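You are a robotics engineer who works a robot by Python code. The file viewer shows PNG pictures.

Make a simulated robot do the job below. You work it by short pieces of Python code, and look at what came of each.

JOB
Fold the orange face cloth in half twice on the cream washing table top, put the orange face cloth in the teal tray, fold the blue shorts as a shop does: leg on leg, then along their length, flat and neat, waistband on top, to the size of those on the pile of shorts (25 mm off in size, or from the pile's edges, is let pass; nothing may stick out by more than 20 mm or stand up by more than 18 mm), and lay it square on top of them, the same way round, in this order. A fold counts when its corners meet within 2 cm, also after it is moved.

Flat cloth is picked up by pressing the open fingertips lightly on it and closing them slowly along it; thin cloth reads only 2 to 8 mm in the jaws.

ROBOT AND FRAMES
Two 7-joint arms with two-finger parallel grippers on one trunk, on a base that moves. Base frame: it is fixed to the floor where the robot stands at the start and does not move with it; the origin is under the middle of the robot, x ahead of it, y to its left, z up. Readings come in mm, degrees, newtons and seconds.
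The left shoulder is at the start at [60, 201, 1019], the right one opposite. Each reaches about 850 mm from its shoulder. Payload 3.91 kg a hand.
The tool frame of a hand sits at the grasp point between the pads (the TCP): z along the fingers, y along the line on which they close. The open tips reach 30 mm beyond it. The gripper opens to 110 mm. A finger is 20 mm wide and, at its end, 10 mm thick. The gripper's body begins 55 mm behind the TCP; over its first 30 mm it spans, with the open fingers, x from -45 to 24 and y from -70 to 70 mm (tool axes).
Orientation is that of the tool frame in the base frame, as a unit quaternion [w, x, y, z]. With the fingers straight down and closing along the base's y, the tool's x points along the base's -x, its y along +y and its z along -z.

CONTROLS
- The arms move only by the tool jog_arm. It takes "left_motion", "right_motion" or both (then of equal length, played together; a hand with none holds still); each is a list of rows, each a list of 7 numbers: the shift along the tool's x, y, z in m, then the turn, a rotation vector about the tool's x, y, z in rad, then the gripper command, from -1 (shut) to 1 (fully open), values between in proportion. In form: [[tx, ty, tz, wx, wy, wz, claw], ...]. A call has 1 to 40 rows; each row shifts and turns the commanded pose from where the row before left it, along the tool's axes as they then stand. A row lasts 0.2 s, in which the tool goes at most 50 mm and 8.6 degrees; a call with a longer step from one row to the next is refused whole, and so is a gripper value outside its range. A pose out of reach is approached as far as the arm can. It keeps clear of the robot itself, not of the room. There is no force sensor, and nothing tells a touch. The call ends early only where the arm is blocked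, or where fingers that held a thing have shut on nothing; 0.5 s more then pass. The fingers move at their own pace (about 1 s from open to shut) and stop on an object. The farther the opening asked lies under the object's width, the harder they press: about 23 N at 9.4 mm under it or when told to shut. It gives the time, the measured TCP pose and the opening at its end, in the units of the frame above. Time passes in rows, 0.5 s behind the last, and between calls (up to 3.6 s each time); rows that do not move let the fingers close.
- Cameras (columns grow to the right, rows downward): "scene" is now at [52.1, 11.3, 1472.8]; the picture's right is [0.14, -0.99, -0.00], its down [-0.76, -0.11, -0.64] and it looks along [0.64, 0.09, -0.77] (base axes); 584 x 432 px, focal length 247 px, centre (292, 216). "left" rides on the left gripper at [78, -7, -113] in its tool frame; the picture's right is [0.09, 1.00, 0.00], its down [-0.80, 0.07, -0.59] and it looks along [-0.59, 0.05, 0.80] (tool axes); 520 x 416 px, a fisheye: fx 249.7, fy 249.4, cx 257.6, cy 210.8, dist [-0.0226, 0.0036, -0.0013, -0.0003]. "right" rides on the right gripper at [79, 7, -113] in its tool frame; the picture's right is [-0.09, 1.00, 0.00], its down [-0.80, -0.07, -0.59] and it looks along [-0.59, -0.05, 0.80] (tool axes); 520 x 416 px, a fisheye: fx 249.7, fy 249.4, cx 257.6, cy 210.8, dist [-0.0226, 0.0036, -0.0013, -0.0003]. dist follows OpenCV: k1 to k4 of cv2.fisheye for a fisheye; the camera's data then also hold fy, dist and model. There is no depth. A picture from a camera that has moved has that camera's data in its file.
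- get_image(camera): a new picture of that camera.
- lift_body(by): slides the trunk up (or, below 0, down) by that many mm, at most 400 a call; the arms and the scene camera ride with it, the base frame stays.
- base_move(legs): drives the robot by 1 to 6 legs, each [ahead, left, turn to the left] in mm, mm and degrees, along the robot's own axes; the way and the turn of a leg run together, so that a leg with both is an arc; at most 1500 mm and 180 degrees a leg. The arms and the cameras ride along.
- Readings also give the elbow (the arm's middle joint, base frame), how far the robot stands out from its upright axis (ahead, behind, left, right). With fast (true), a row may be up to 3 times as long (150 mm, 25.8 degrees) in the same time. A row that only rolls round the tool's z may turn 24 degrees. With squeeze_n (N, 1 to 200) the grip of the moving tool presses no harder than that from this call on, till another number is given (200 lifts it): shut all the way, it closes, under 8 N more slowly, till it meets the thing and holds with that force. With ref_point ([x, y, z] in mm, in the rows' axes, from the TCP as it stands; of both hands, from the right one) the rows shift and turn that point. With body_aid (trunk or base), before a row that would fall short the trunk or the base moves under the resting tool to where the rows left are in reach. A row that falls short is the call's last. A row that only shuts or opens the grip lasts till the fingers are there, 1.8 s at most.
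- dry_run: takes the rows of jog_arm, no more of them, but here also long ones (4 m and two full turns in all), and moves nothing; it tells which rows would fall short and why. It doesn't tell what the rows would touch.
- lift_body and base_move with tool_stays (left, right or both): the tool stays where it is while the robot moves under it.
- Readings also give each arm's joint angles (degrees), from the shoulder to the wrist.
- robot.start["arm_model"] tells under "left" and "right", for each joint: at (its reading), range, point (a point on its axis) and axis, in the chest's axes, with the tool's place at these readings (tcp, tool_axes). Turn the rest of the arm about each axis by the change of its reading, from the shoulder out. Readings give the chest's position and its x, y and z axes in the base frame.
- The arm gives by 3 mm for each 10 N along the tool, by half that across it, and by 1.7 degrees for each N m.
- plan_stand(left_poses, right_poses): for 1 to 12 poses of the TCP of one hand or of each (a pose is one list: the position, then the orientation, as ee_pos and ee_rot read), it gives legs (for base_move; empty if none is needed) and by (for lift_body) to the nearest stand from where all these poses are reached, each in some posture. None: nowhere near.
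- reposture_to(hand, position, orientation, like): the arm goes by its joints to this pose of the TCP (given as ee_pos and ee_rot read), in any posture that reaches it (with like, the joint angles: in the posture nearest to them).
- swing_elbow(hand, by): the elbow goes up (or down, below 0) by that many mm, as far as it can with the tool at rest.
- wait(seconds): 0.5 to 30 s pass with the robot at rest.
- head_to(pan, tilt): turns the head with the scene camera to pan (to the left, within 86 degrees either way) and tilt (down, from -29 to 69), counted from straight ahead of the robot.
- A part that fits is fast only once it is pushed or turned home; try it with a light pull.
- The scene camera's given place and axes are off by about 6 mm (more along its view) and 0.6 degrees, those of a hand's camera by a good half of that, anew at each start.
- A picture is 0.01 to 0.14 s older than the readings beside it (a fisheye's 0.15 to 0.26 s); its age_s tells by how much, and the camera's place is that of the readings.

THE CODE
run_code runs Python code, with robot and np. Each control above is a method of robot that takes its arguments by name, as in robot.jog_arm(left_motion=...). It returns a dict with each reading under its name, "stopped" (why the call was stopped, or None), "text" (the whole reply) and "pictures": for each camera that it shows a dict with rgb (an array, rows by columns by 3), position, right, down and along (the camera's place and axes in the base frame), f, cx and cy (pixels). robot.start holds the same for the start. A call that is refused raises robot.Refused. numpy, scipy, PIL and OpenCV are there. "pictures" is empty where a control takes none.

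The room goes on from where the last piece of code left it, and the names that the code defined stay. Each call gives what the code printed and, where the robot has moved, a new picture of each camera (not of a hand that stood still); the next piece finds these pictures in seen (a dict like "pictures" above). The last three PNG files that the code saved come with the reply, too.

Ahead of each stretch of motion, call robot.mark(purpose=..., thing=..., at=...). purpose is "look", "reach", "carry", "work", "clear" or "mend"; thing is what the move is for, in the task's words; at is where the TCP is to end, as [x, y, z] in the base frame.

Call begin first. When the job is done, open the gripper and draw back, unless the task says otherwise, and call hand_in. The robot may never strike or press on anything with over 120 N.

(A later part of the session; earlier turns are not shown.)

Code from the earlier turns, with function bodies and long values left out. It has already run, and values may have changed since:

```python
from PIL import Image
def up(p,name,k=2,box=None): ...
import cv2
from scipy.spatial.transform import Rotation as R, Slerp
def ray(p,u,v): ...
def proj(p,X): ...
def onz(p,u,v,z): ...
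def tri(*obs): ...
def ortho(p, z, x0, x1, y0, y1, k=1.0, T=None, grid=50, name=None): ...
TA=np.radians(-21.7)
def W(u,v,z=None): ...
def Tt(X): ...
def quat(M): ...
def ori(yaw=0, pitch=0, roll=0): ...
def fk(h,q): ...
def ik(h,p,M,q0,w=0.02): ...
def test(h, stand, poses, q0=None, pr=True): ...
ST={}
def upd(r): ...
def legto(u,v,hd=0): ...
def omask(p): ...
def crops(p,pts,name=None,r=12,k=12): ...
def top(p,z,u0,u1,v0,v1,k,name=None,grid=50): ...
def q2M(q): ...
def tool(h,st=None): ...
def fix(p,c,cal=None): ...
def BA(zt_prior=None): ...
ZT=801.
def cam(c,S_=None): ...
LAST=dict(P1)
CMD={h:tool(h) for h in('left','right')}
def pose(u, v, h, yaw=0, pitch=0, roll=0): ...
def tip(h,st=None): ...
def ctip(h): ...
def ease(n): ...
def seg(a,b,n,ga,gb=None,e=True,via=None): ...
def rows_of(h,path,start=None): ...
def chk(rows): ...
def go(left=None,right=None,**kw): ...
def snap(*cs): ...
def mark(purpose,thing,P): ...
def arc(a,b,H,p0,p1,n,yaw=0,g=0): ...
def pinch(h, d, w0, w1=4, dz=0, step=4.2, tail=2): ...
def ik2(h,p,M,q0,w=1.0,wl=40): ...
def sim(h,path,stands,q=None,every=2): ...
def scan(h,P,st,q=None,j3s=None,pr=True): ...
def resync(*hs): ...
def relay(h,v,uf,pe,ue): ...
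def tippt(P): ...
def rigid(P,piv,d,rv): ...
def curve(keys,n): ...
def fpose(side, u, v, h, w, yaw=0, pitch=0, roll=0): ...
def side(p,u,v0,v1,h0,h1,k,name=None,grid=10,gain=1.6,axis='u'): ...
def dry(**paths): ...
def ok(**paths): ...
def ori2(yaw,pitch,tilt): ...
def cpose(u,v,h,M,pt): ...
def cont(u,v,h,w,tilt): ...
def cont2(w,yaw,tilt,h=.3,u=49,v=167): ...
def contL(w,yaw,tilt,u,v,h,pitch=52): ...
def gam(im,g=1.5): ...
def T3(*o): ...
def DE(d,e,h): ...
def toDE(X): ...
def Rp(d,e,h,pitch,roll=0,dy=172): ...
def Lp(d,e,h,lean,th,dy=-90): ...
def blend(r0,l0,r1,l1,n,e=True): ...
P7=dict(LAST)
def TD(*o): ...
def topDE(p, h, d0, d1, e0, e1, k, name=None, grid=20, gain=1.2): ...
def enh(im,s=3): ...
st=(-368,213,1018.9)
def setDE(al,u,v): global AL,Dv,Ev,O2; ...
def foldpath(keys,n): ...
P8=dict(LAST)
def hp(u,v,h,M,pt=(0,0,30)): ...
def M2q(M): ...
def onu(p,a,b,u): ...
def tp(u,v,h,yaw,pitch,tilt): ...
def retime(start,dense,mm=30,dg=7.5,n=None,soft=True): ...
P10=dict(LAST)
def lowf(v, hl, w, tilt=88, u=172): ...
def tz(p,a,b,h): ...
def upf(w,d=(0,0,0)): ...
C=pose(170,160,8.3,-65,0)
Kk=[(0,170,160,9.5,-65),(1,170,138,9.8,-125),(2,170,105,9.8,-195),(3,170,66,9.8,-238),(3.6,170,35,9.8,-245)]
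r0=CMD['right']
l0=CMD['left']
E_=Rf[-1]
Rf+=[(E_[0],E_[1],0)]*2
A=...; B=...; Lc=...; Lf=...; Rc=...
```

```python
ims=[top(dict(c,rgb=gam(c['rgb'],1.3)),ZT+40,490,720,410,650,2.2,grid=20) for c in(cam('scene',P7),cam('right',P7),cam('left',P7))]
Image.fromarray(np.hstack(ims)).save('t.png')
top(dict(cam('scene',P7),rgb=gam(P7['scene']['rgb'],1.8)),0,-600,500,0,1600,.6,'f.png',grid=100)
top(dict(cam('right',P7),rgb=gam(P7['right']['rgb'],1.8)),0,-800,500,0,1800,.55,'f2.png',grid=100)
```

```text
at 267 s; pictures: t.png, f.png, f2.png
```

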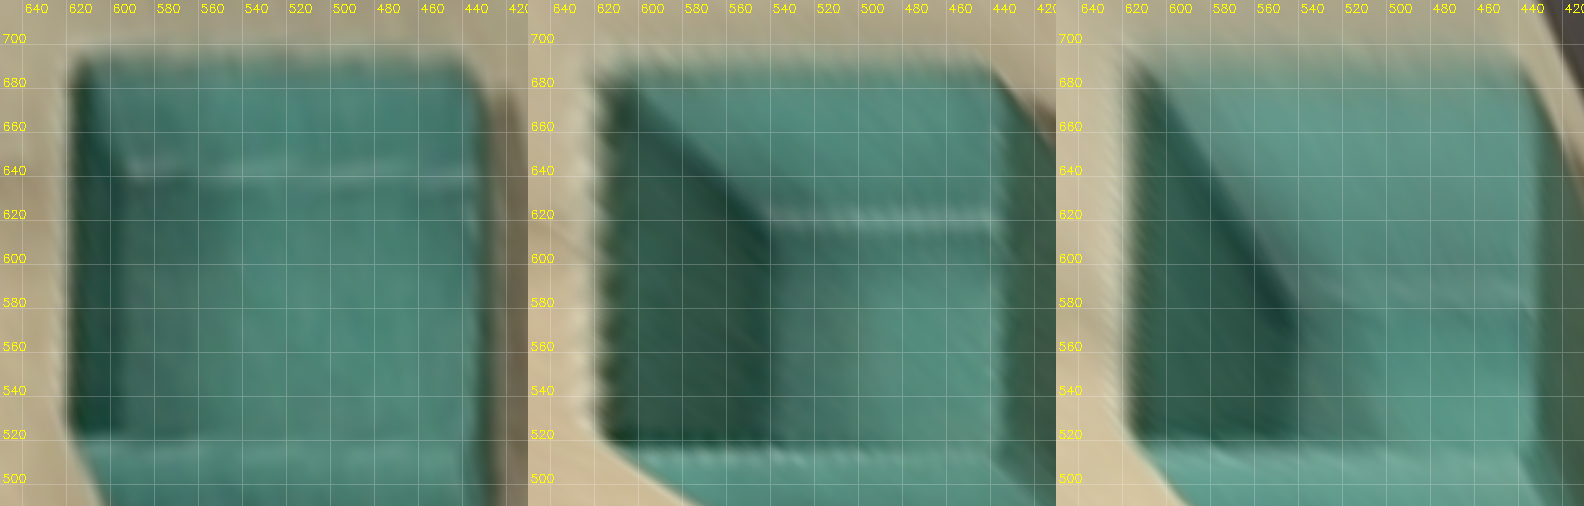

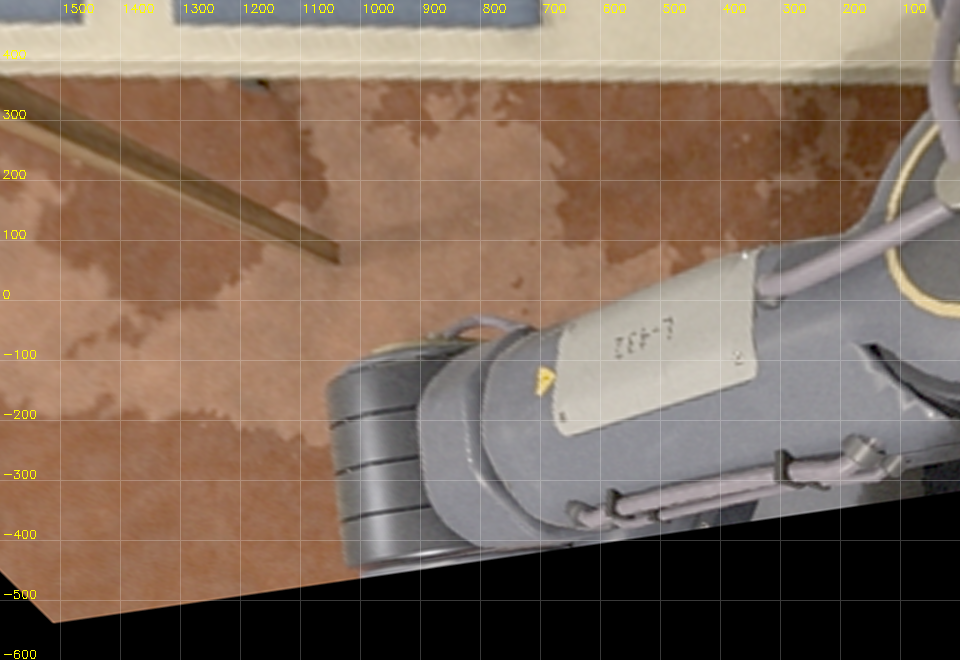

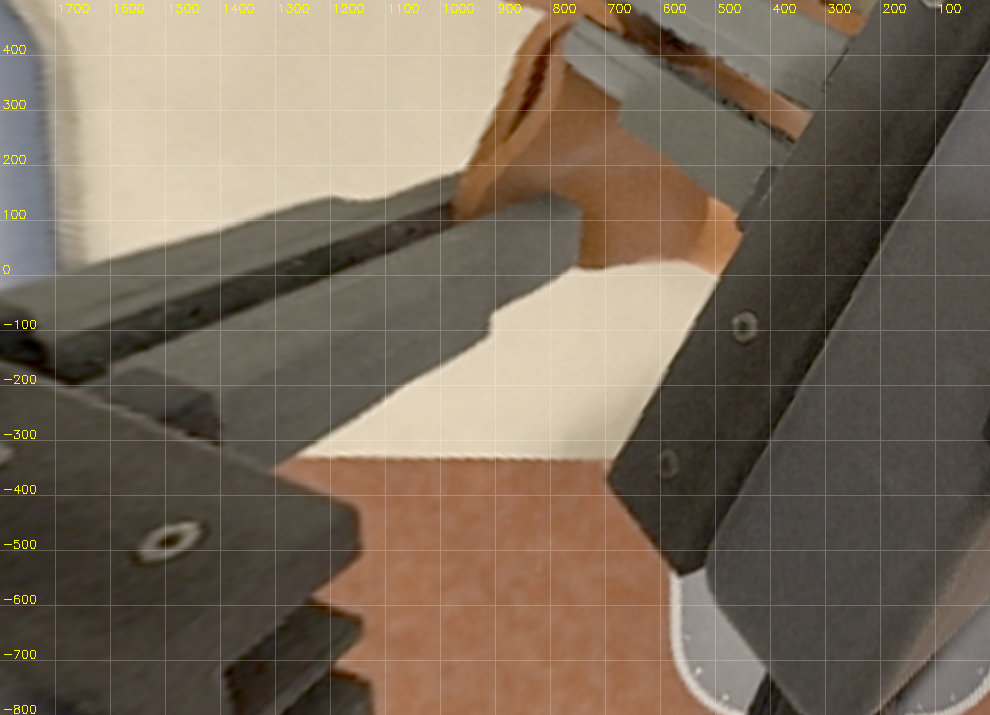

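```python
c=cam('scene',P7);top(dict(c,rgb=gam(c['rgb'],1.6)),ZT+4,-10,560,400,1110,1.6,'t.png',grid=50)
up(gam(P7['scene']['rgb'],1.6),'s.png',5,(45,135,265,270))
print(fk('left',ST['left_joint angles'])[2].round());print({k:ST[k] for k in ST if 'out' in k or 'stand' in k}); print(list(ST))
```

```text
[[  59.  146. -151.]
 [  59.  201.    0.]
 [ 112.  157.   74.]
 [ 237.   53.  246.]
 [ 332.   74.  223.]
 [ 533.  118.  172.]
 [ 533.  118.  102.]]
{'stands out': [640.0, 290.0, 300.0, 500.0], "left joints allow a turn about the tool's z of": [150.0, -220.0], "right joints allow a turn about the tool's z of": [230.0, -170.0]}
['stopped', 't', 'left_ee_pos', 'left_ee_rot', 'left_gripper_width', 'left_joint angles', 'left_elbow', 'right_ee_pos', 'right_ee_rot', 'right_gripper_width', 'right_joint angles', 'right_elbow', 'trunk travel left (down, up)', 'robot x, y, heading', 'stands out', 'chest position', 'chest axes', 'head pan, tilt', 'arm_model', "left joints allow a turn about the tool's z of", "right joints allow a turn about the tool's z of"]
at 267 s; pictures: t.png, s.png
```

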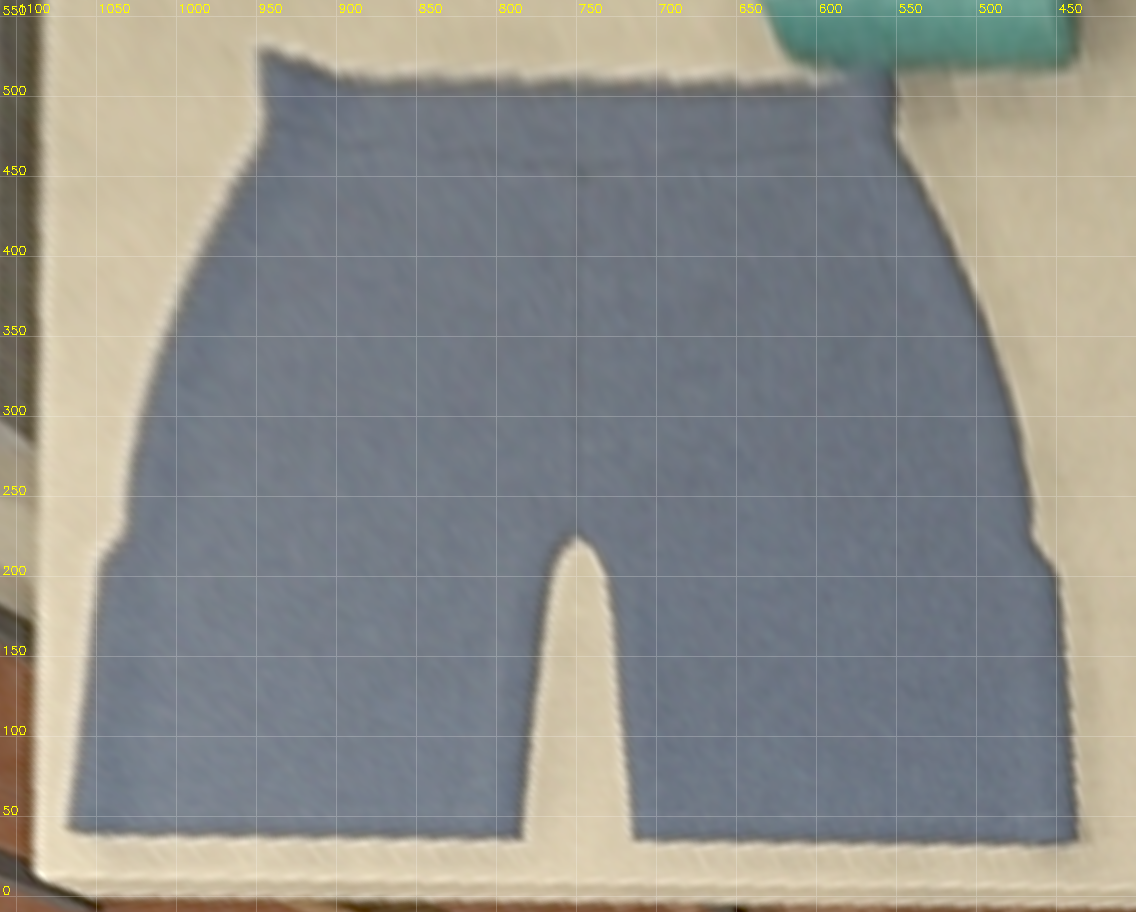

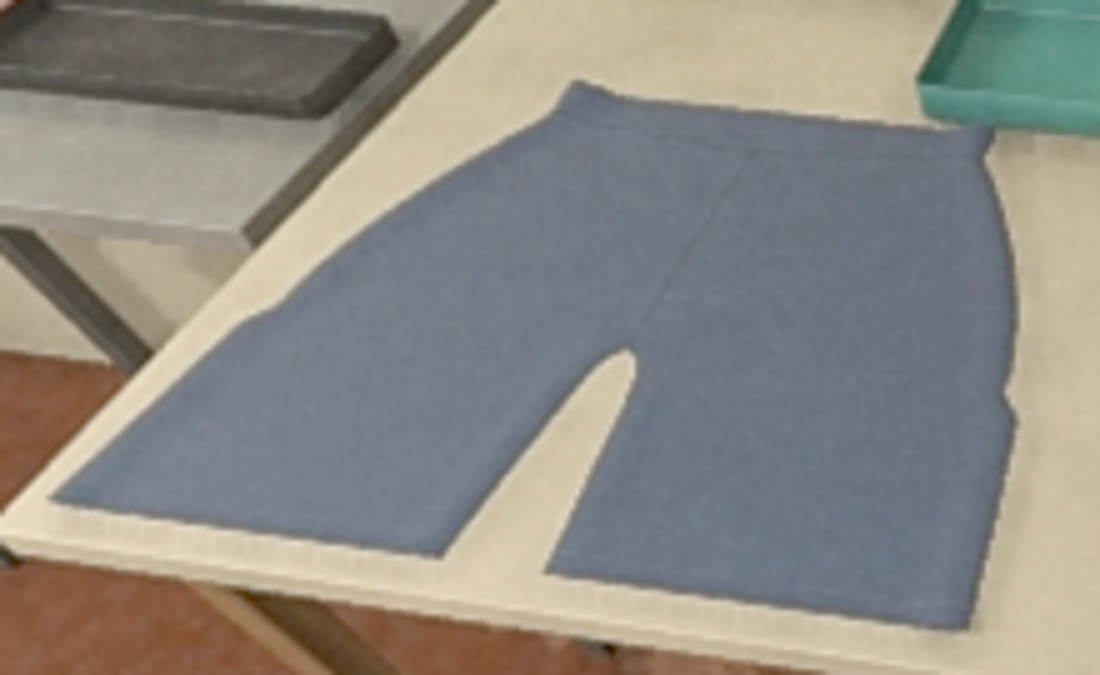

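```python
Rz=R.from_euler('z',-TA).as_matrix()
def ikat(h,P,stv,q0):
    hd=stv[3] if len(stv)>3 else 0;Rh=R.from_euler('z',-np.radians(hd)).as_matrix()
    return ik2(h,Rh@(Tt(P[0])-np.array(stv[:3])),Rh@Rz@P[1],q0)
PK=pose(20,545,150,0,0)
q,e=ikat('left',PK,st,[20,30,20,110,0,40,0]);print(q.round(),e)
r0=CMD['right']
Kk=[(0,163,-5.6,6,0,0,86),(1,165,22,62,0,0,68),(2,185,55,130,-18,0,52),(3,280,40,170,-58,0,46),(4,372,-12,172,-90,0,48)]
Rf=retime(r0,[(*tp(*k),0) for k in curve(Kk,120)],28,7)
if e<1 and ok(right=Rf):
    mark('clear','orange face cloth',PK)
    r=upd(robot.reposture_to(hand='left',position=[float(x) for x in PK[0]],orientation=M2q(PK[1]),like=[float(x) for x in q]));CMD['left']=PK
    print(r['stopped'],ST['left_joint angles'])
    mark('carry','orange face cloth',tp(565,525,25,-90,0,45))
    go(right=Rf)
    snap();S,Lc,Rc=cam('scene'),cam('left'),cam('right')
    up(gam(Rc['rgb'],1.3),'r.png',2);up(gam(S['rgb'],1.3),'s.png',5,(300,110,480,260))
```

```text
[ 22.   9.  12. 106. -24.  63.   1.] 0.007197785341699632
every row is in reach
None [20.6, 8.6, 10.5, 106.4, -24.0, 63.3, 0.0]
right t 277.0 tip [372.2 -11.8 171.8] cmd [372. -12. 172.] rot err 0.3 w 10.2 q [-25.  48. -42.  75.  34.  18.  61.] chest z 1018.0
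at 277 s; pictures: scene, right, left, r.png, s.png
```

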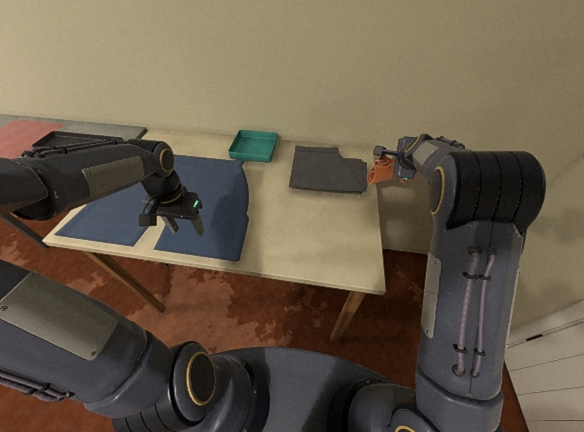

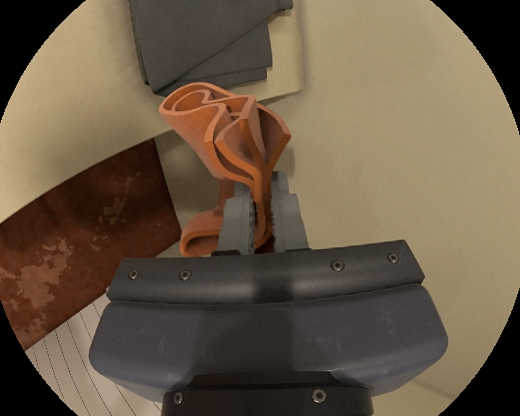

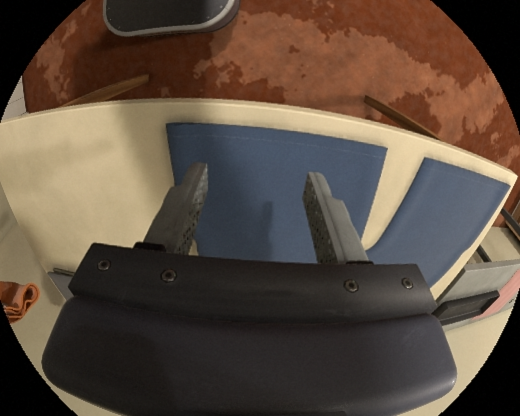

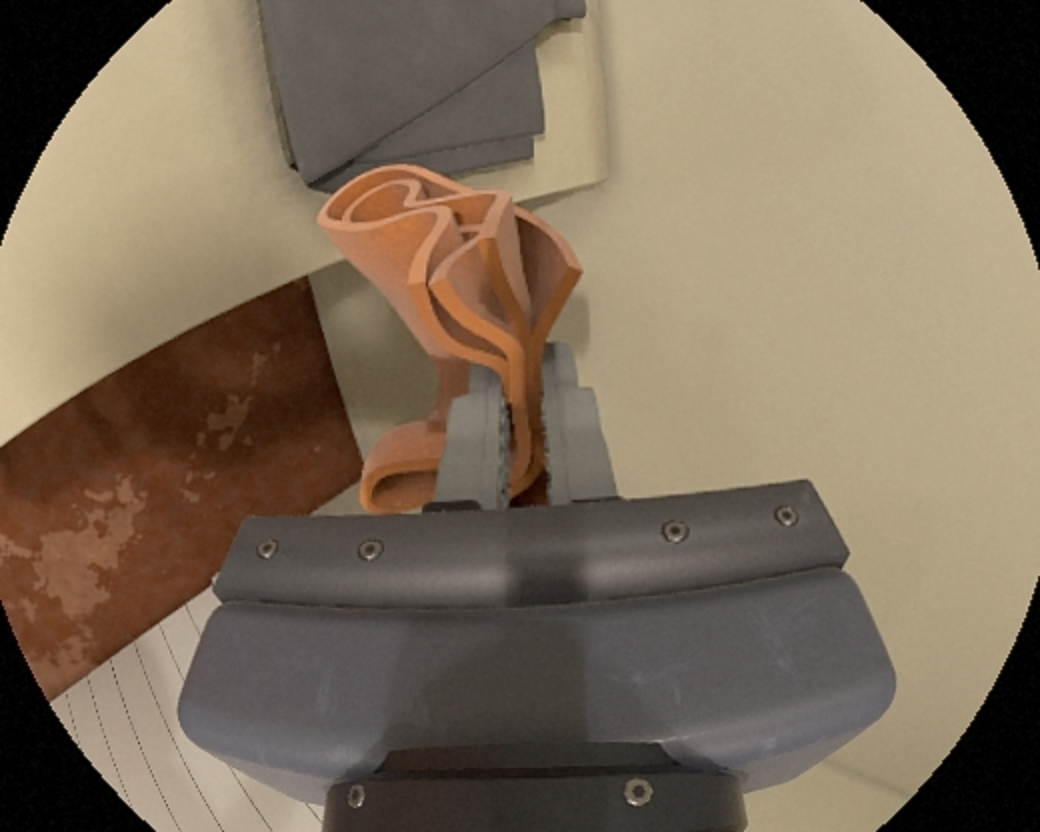

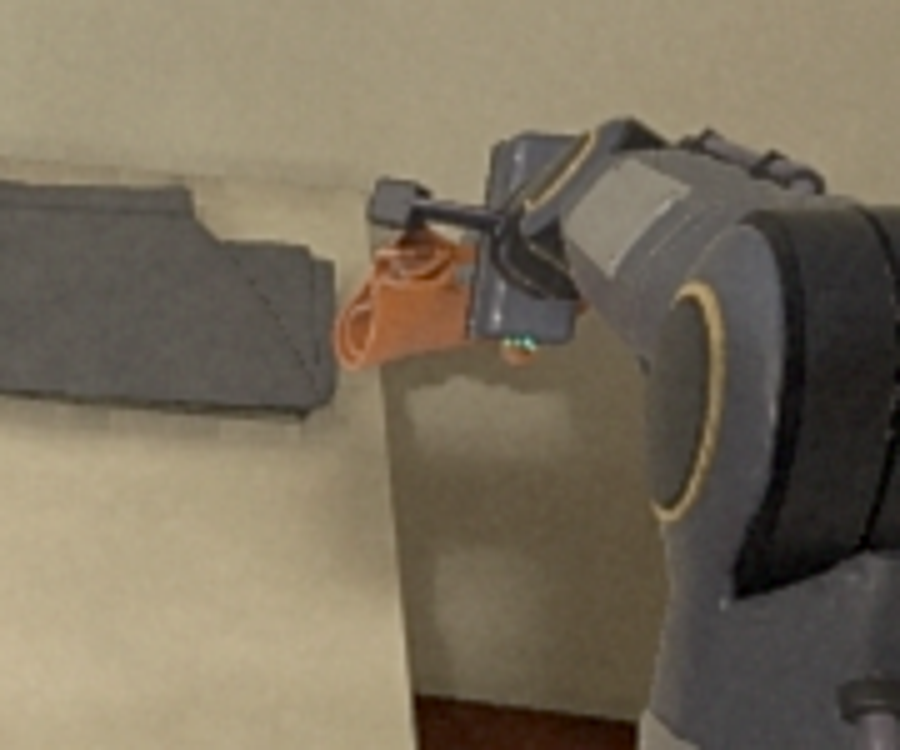

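```python
P12=dict(LAST)
up(gam(Lc['rgb'],1.4),'l.png',12,(0,265,60,335));up(gam(Rc['rgb'],1.4),'r.png',6,(150,70,310,270))
p,M=tool('right')
def onx(c,a,b,x,h='right'):
    p,M=tool(h);o,d=ray(c,a,b);o=M.T@(o-p);d=M.T@d;X=o+d*(x-o[0])/d[0];return X.round(),(Tt(p+M@X)-[0,0,ZT]).round()
for x in(-40,-55,-70): print('tube low',onx(Rc,182,248,x))
for x in(45,55,65): print('crease',onx(Rc,160,108,x))
print('crease tri',T3((Rc,160,108),(S,300+352/5,110+368/5)))
print('tube low tri',T3((Rc,182,248),(S,300+517/5,110+362/5)))
```

```text
tube low (array([-40., -65.,  16.]), array([319., -52., 133.]))
tube low (array([-55., -73.,  32.]), array([325., -67., 117.]))
tube low (array([-70., -81.,  47.]), array([331., -82., 100.]))
crease (array([  45., -100.,  132.]), array([381.,  33.,  29.]))
crease (array([ 55., -74.,  70.]), array([352.,  43.,  90.]))
crease (array([ 65., -48.,   8.]), array([324.,  53., 151.]))
crease tri (array([355.5,  42.2,  83.4]), [0.5, 0.5])
tube low tri (array([316.3, -46.5, 137.6]), [1.4, 1.4])
at 277 s; pictures: l.png, r.png
```

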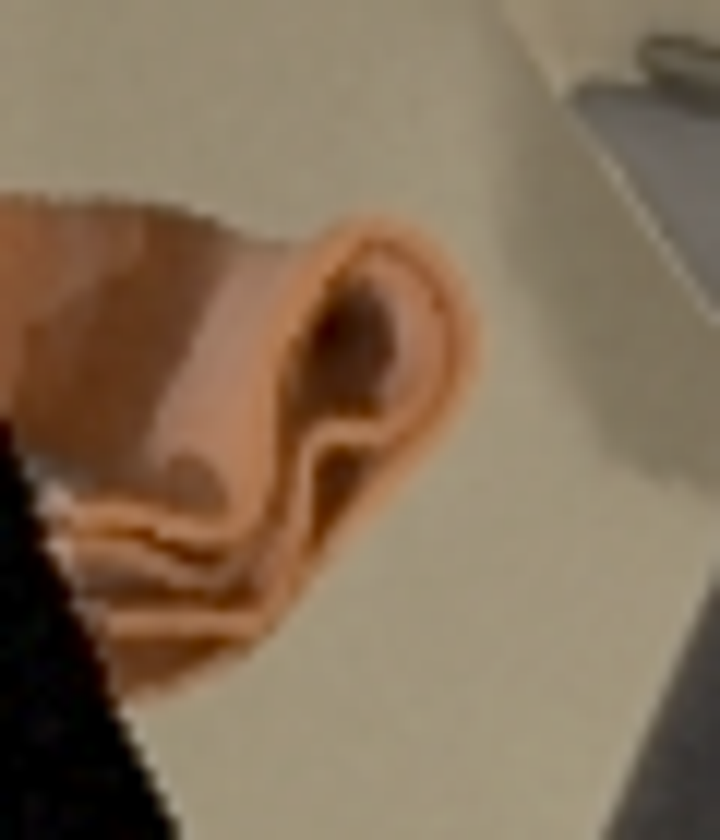

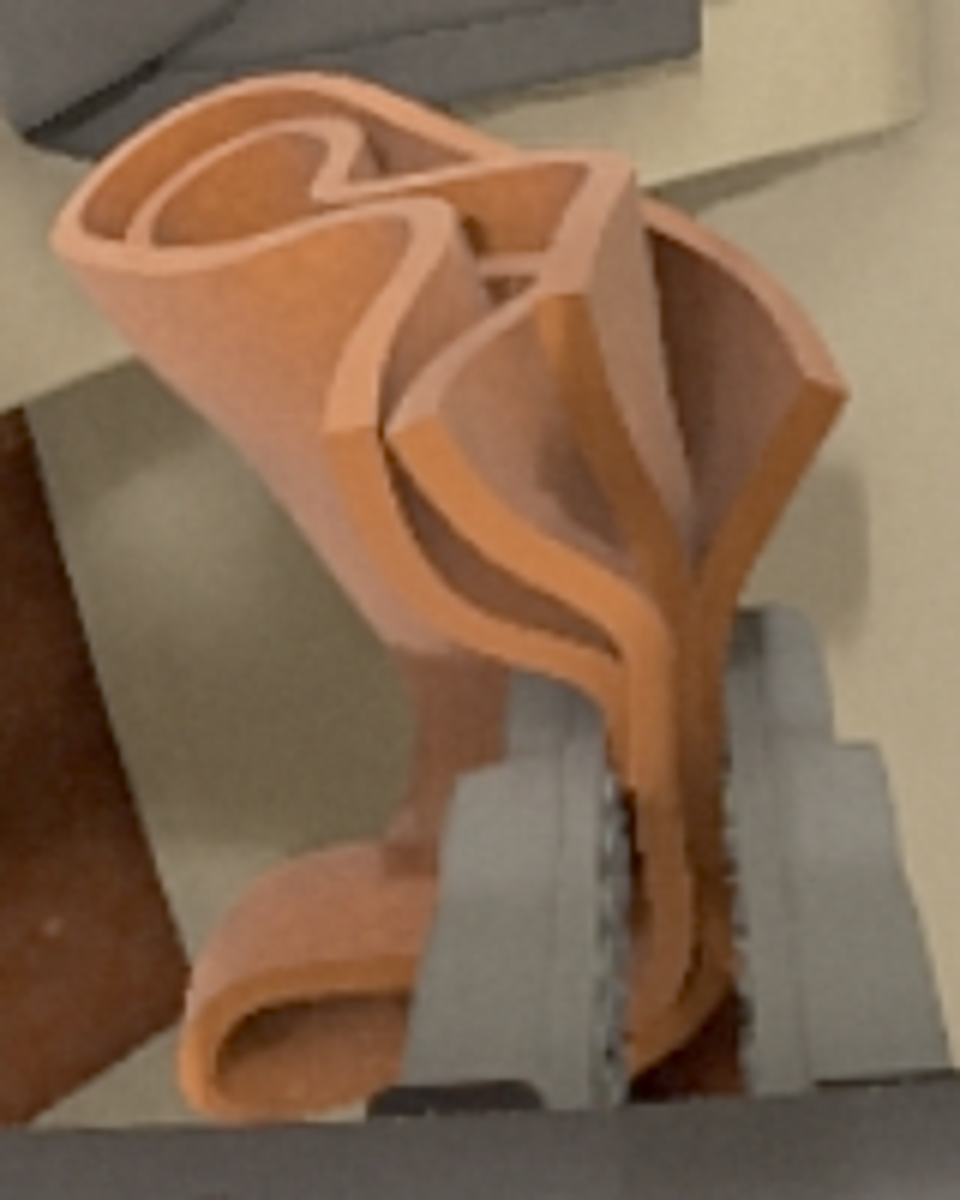

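```python
ims=[]
for Pn,cn in((P7,'right'),(P10,'left'),(P8,'right'),(P12,'left')):
    c=cam(cn,Pn);print(cn,(Tt(c['position'])-[0,0,ZT]).round())
    im=side(c,213,-750,100,-350,400,.55,None,grid=100,gain=2.2,axis='v');ims.append(im)
Image.fromarray(np.vstack([np.hstack(ims[:2]),np.hstack(ims[2:])])).resize((1400,1235)).save('t.png')
```

```text
right [126.  10. 280.]
left [284. 564. 188.]
right [  96. -147.  124.]
left [-56. 540. 282.]
at 277 s; pictures: t.png
```

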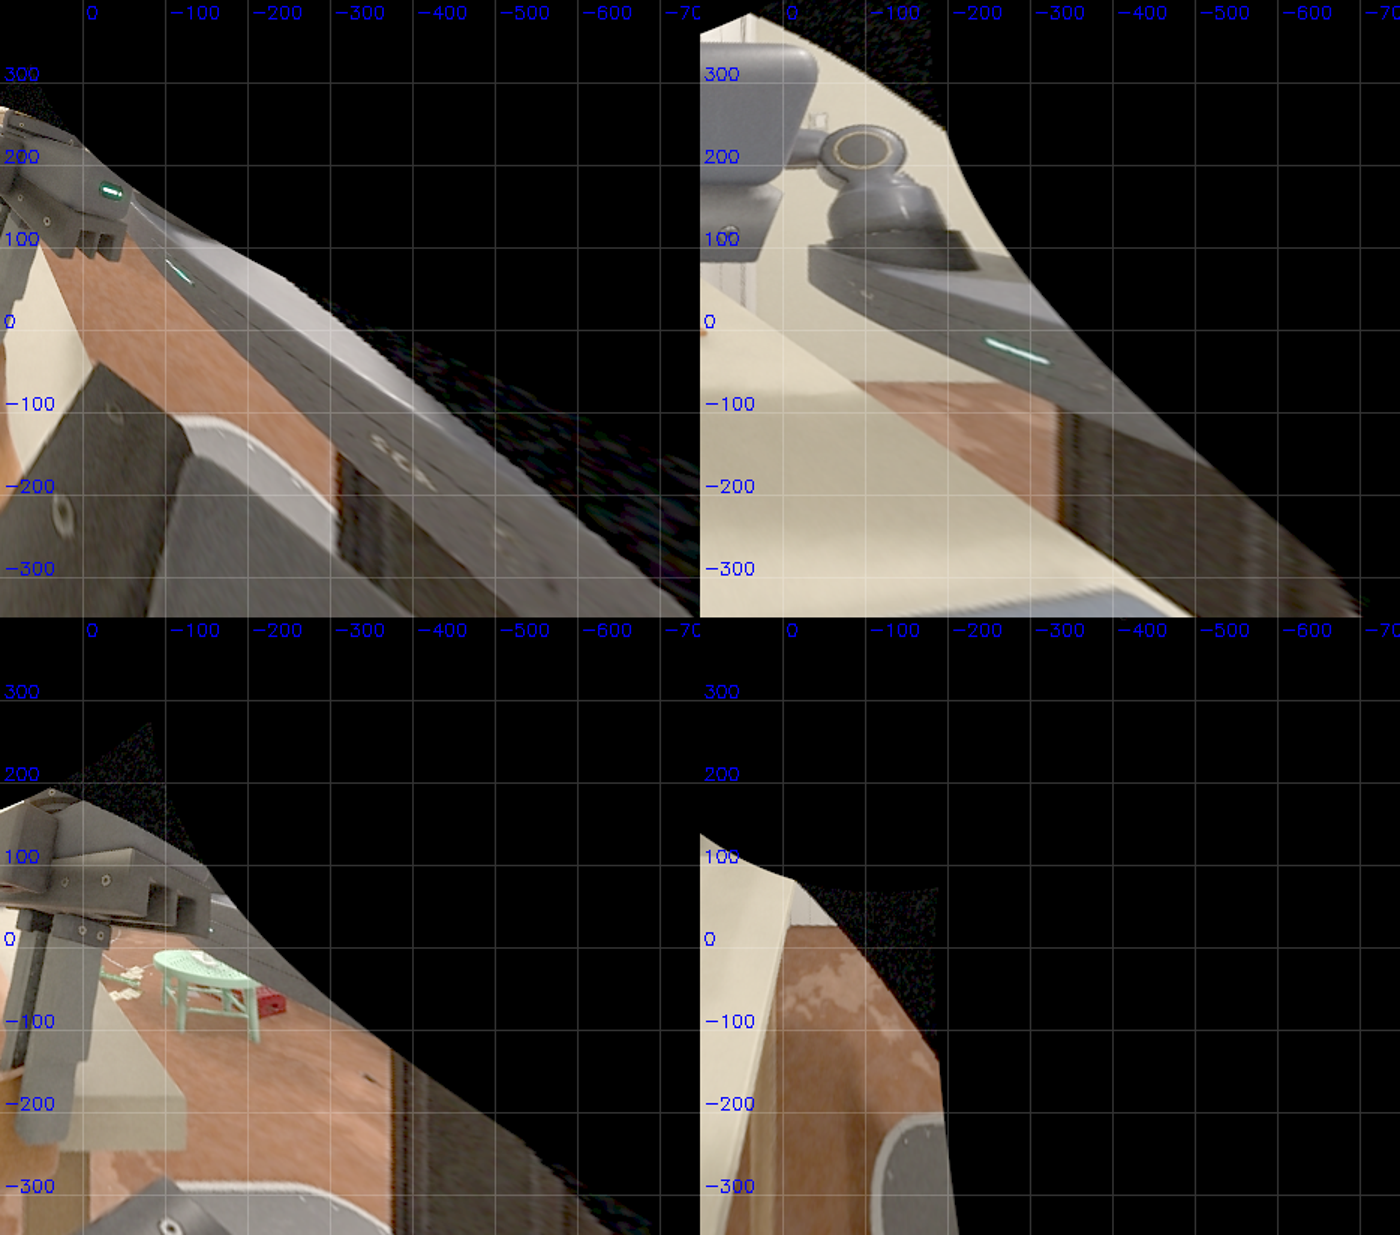

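```python
a=cam('right',P7);b=cam('left',P10);c=cam('right',P8)
Image.fromarray(np.hstack([cv2.resize(gam(a['rgb'],1.8)[170:400,0:130],None,fx=4,fy=4,interpolation=cv2.INTER_CUBIC),cv2.resize(gam(b['rgb'],1.8)[110:340,0:130],None,fx=4,fy=4,interpolation=cv2.INTER_CUBIC)])).save('t.png')
def led(c,box):
    x0,y0,x1,y1=box;im=c['rgb'][y0:y1,x0:x1].astype(float);w=np.clip(im[...,1]-150,0,None)*(im[...,1]>im[...,0]);Y,X=np.mgrid[y0:y1,x0:x1];return (w*X).sum()/w.sum()+.5,(w*Y).sum()/w.sum()+.5
pa=led(a,(25,250,45,280));pb=led(b,(5,170,30,195));print(pa,pb)
X,e=T3((a,*pa),(b,*pb));print(X,e,'rel',X-[-368,213,0])
```

```text
(np.float64(34.71484375), np.float64(264.326171875)) (np.float64(16.568212824010914), np.float64(184.44952251023193))
[-186.1  271.2   10.5] [0.0, 0.0] rel [181.9  58.2  10.5]
at 277 s; pictures: t.png
```

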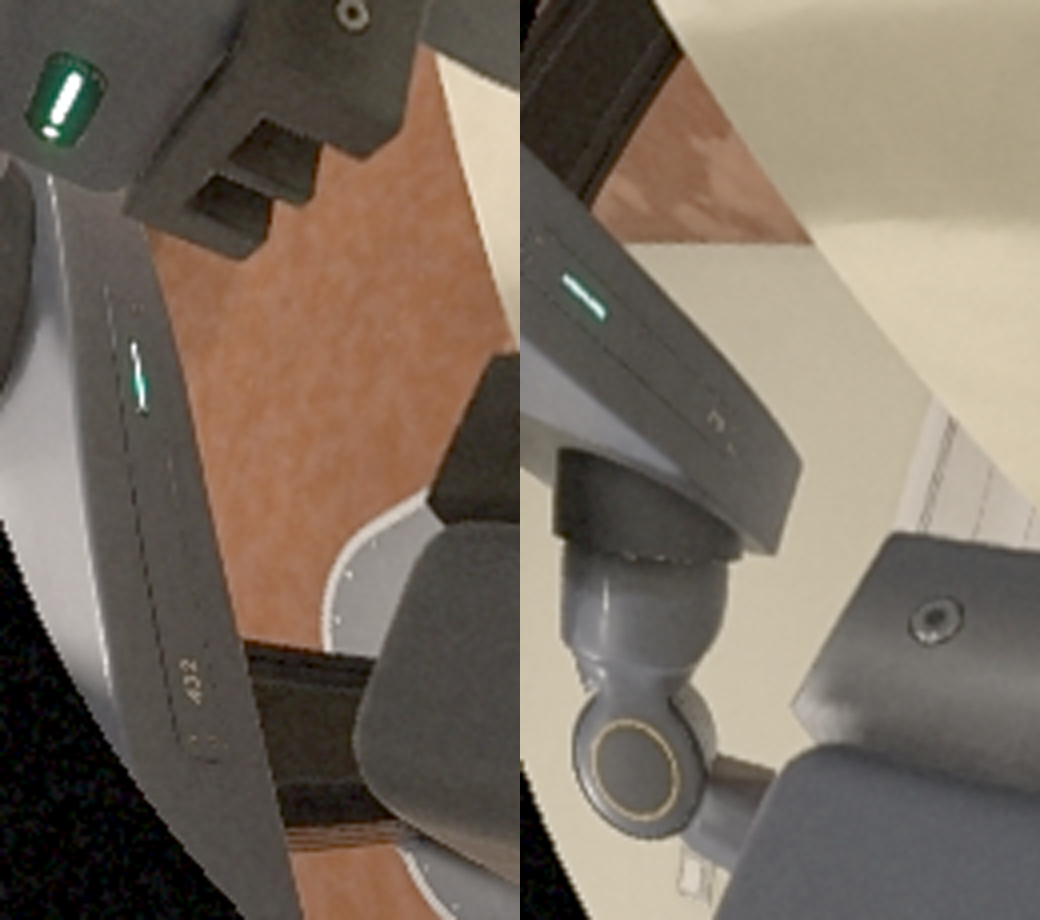

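```python
r0=CMD['right'];A=tp(345,-12,165,-90,0,14)
Rf=seg(r0,A,7,0)
if ok(right=Rf):
    go(right=Rf)
    snap();S,Lc,Rc=cam('scene'),cam('left'),cam('right')
    up(gam(Rc['rgb'],1.3),'r.png',4,(130,40,380,270));up(gam(S['rgb'],1.3),'s.png',6,(330,120,460,240))
```

```text
every row is in reach
right t 279.3 tip [345.7 -12.5 164.8] cmd [345. -12. 165.] rot err 0.2 w 10.2 q [-17.  62. -51.  35.  26.  76.  80.] chest z 1018.0
at 280 s; pictures: scene, right, r.png, s.png
```

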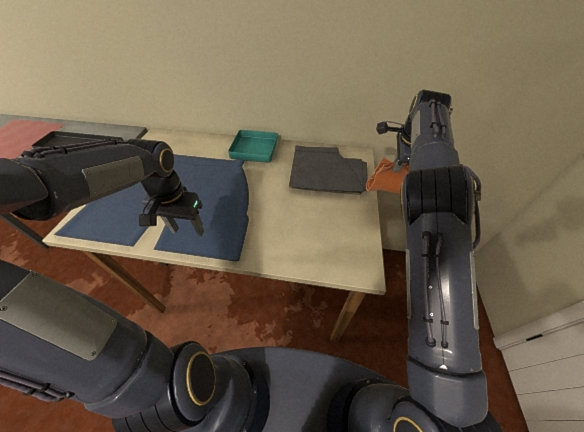

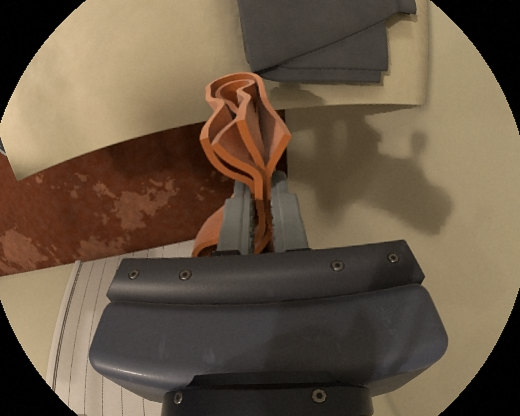

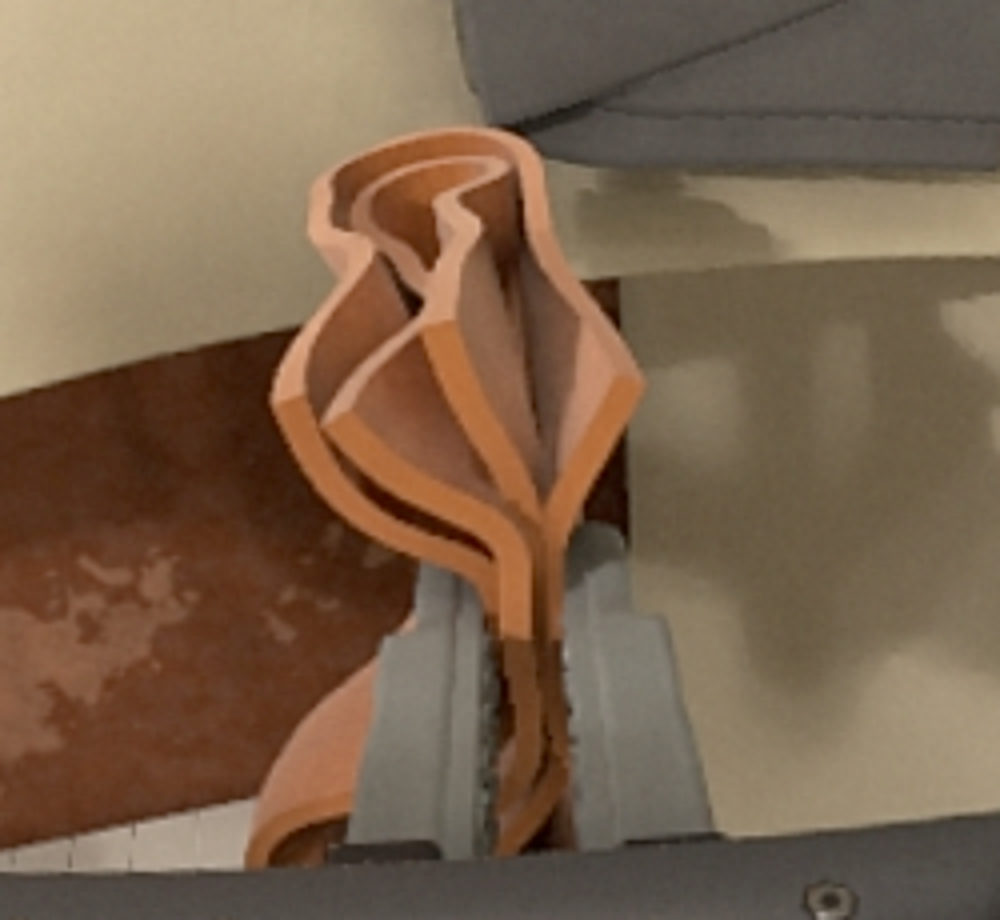

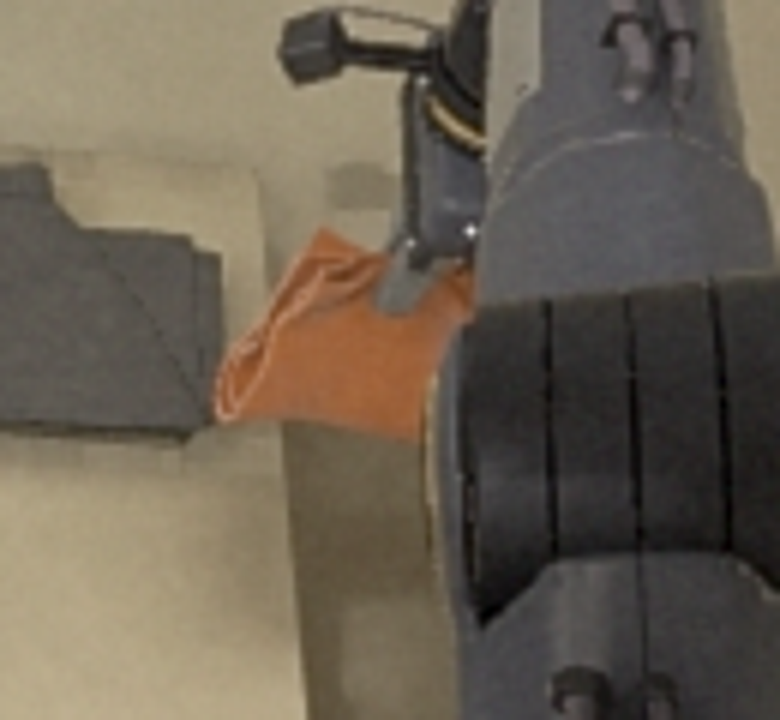

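```python
mark('carry','orange face cloth',tp(565,535,25,-90,0,45))
r=upd(robot.lift_body(by=95));print(r['stopped'],ST['chest position'])
leg=legto(-155,735,0);print(leg)
r=upd(robot.base_move(legs=[leg]));print(r['stopped'],ST['t'])
resync();x,y,hd=ST['robot x, y, heading'];print(Tt([x,y]),hd-np.degrees(TA),tip('right'),tip('left'),ST['right_gripper_width'])
snap();S,Lc,Rc=cam('scene'),cam('left'),cam('right')
up(gam(Rc['rgb'],1.3),'r.png',2);up(gam(S['rgb'],1.3),'s.png',2)
top(dict(Rc,rgb=gam(Rc['rgb'],1.3)),ZT+40,490,720,410,650,3,'t.png',grid=20)
```

```text
None [215.0, 266.3, 1113.3]
[212.37326322382518, 522.5626270092602, 0.2000000000000003]
None 285.9
[-159.6  765.2] 0.6999999999999993 [556.9 549.1 259.8] [ 226.9 1104.2  244.5] 10.2
at 287 s; pictures: scene, right, left, r.png, s.png, t.png
```

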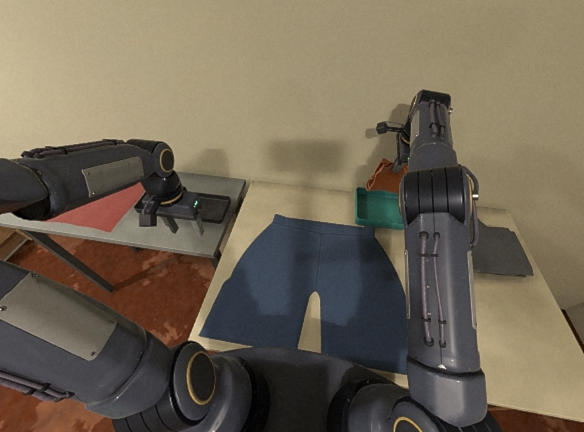

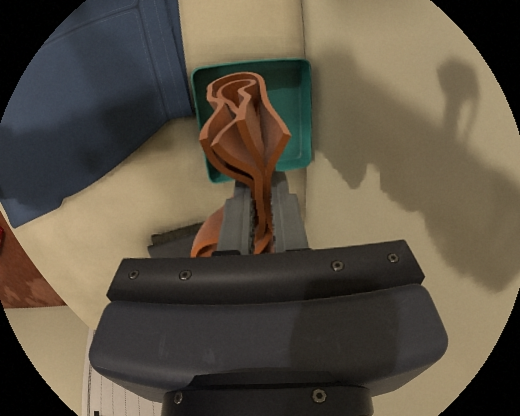

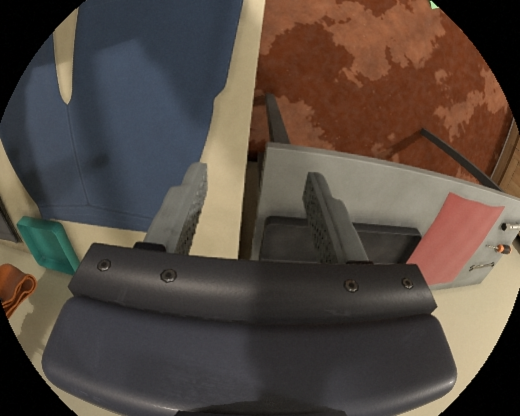

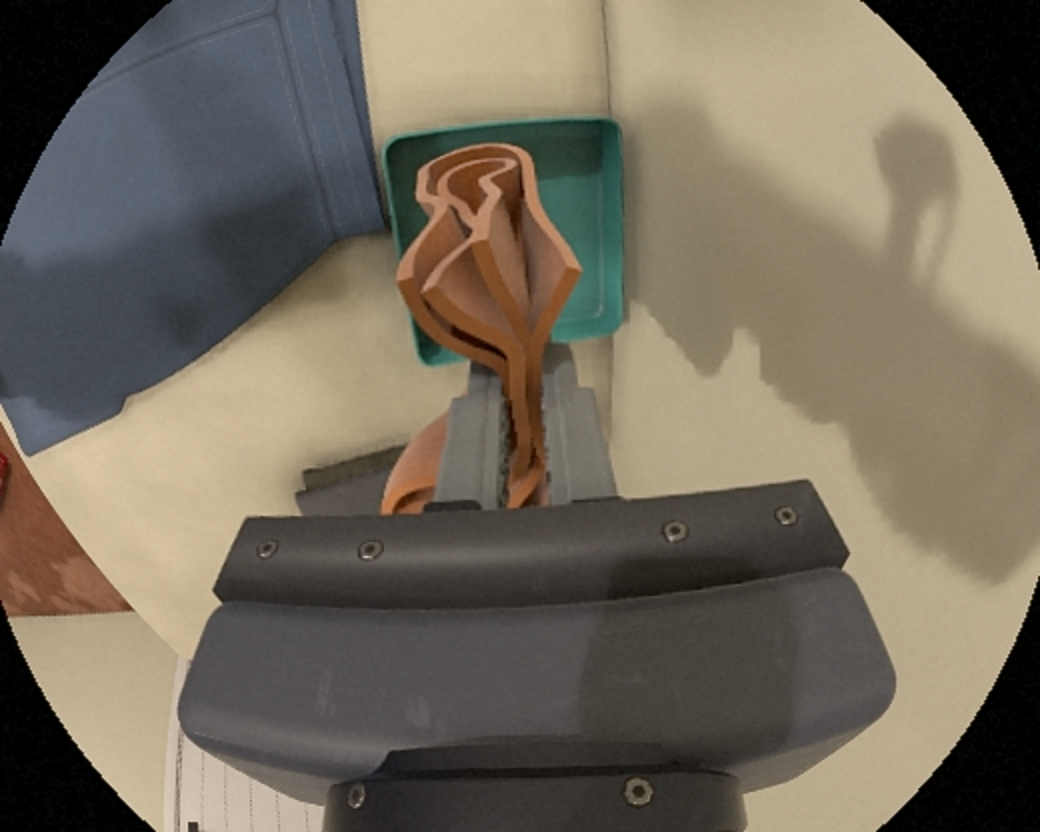

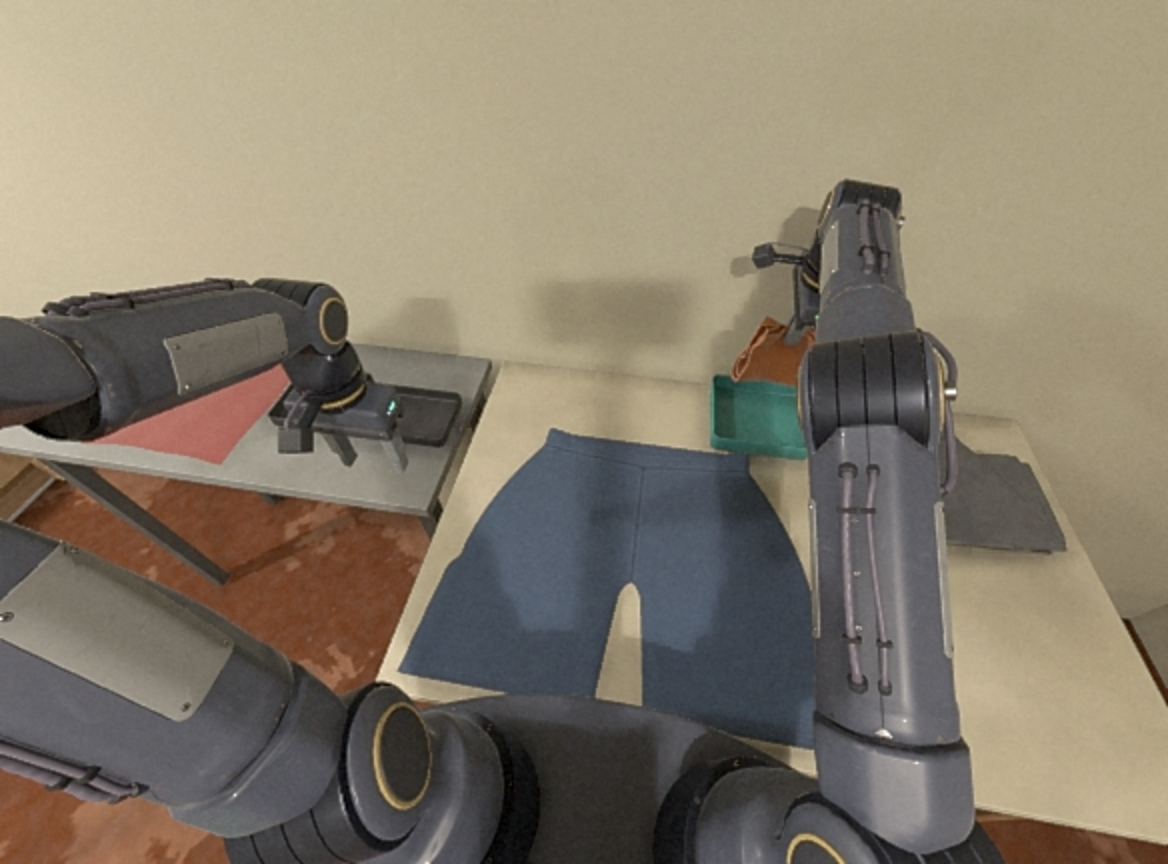

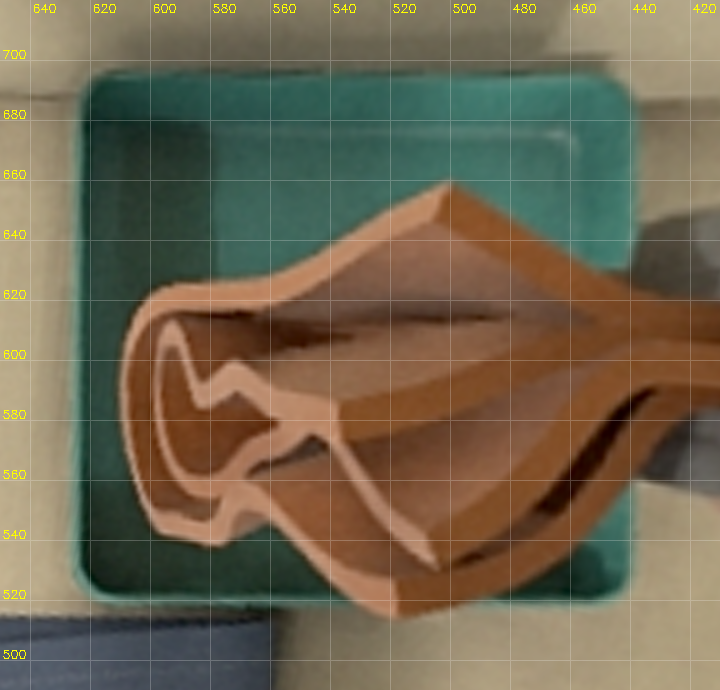

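```python
P13=dict(LAST)
print('crotch',T3((S,314.7,291.5),(Lc,67.5,103.5)))
ims=[top(dict(c,rgb=gam(c['rgb'],1.3)),ZT+40,490,720,480,660,3,grid=20) for c in(S,Lc)]
Image.fromarray(np.hstack(ims)).save('t.png')
print('wall foot',[tz(Rc,*q,0) for q in((302,20),(304,50),(305.5,190))])
print('crease',T3((Rc,232,73),(S,368.5,190)))
print(Tt(Rc['position'])-[0,0,ZT])
```

```text
crotch (array([222.8, 753.6,   1. ]), [0.6, 0.6])
wall foot [array([704.6, 693.2,   0. ]), array([704.5, 638.7,   0. ]), array([702.9, 363.8,   0. ])]
crease (array([558.7, 611.6, 156.3]), [6.3, 6.3])
[525.8 633.5 400.3]
at 287 s; pictures: t.png
```

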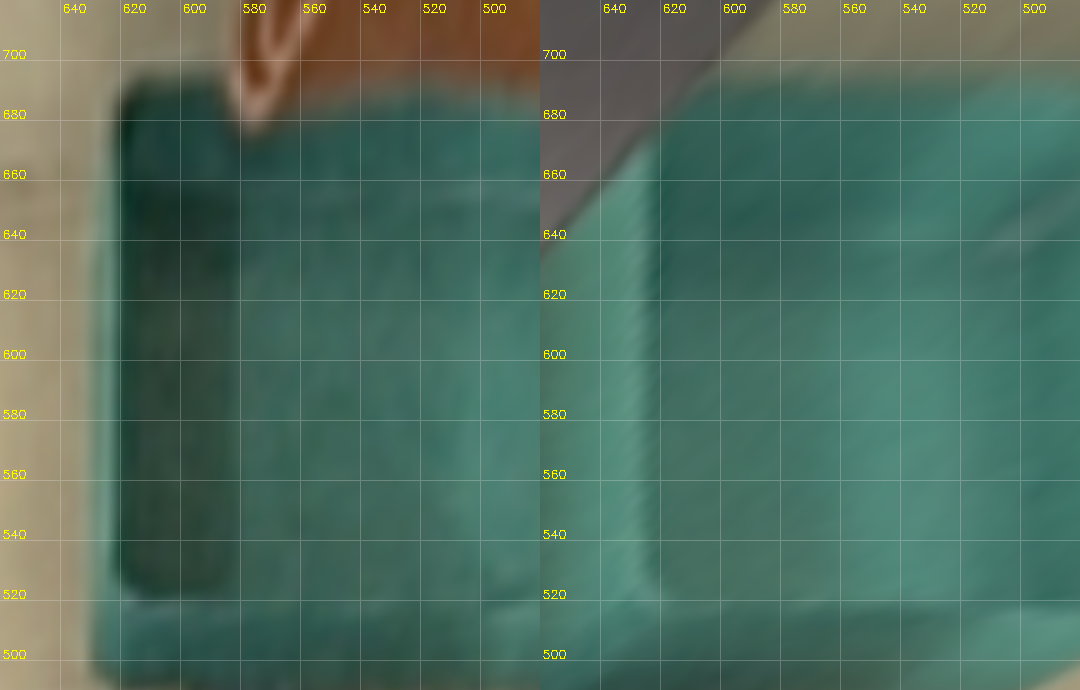

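```python
r0=CMD['right'];t0=Tt(tippt(r0))-[0,0,ZT]
Kk=[(0,t0[0],t0[1],t0[2],-89.3,0,14),(1,625,532,190,-90,0,22),(2,661,526,130,-90,0,27),(2.5,660,525,108,-90,0,28),(3.2,640,526,92,-90,0,31),(3.8,616,529,75,-90,0,34)]
Rf=retime(r0,[(*tp(*k),0) for k in curve(Kk,120)],17,7)
if ok(right=Rf):
    go(right=Rf)
    snap();S,Lc,Rc=cam('scene'),cam('left'),cam('right')
    up(gam(Rc['rgb'],1.3),'r.png',3.5,(100,20,400,270));up(gam(S['rgb'],1.5),'s.png',8,(340,140,450,240))
```

```text
every row is in reach
right t 294.6 tip [615.4 528.9  74.7] cmd [616. 529.  75.] rot err 0.1 w 10.2 q [-11.  72. -40.  54.  38.  27.  64.] chest z 1112.5
at 295 s; pictures: scene, right, r.png, s.png
```

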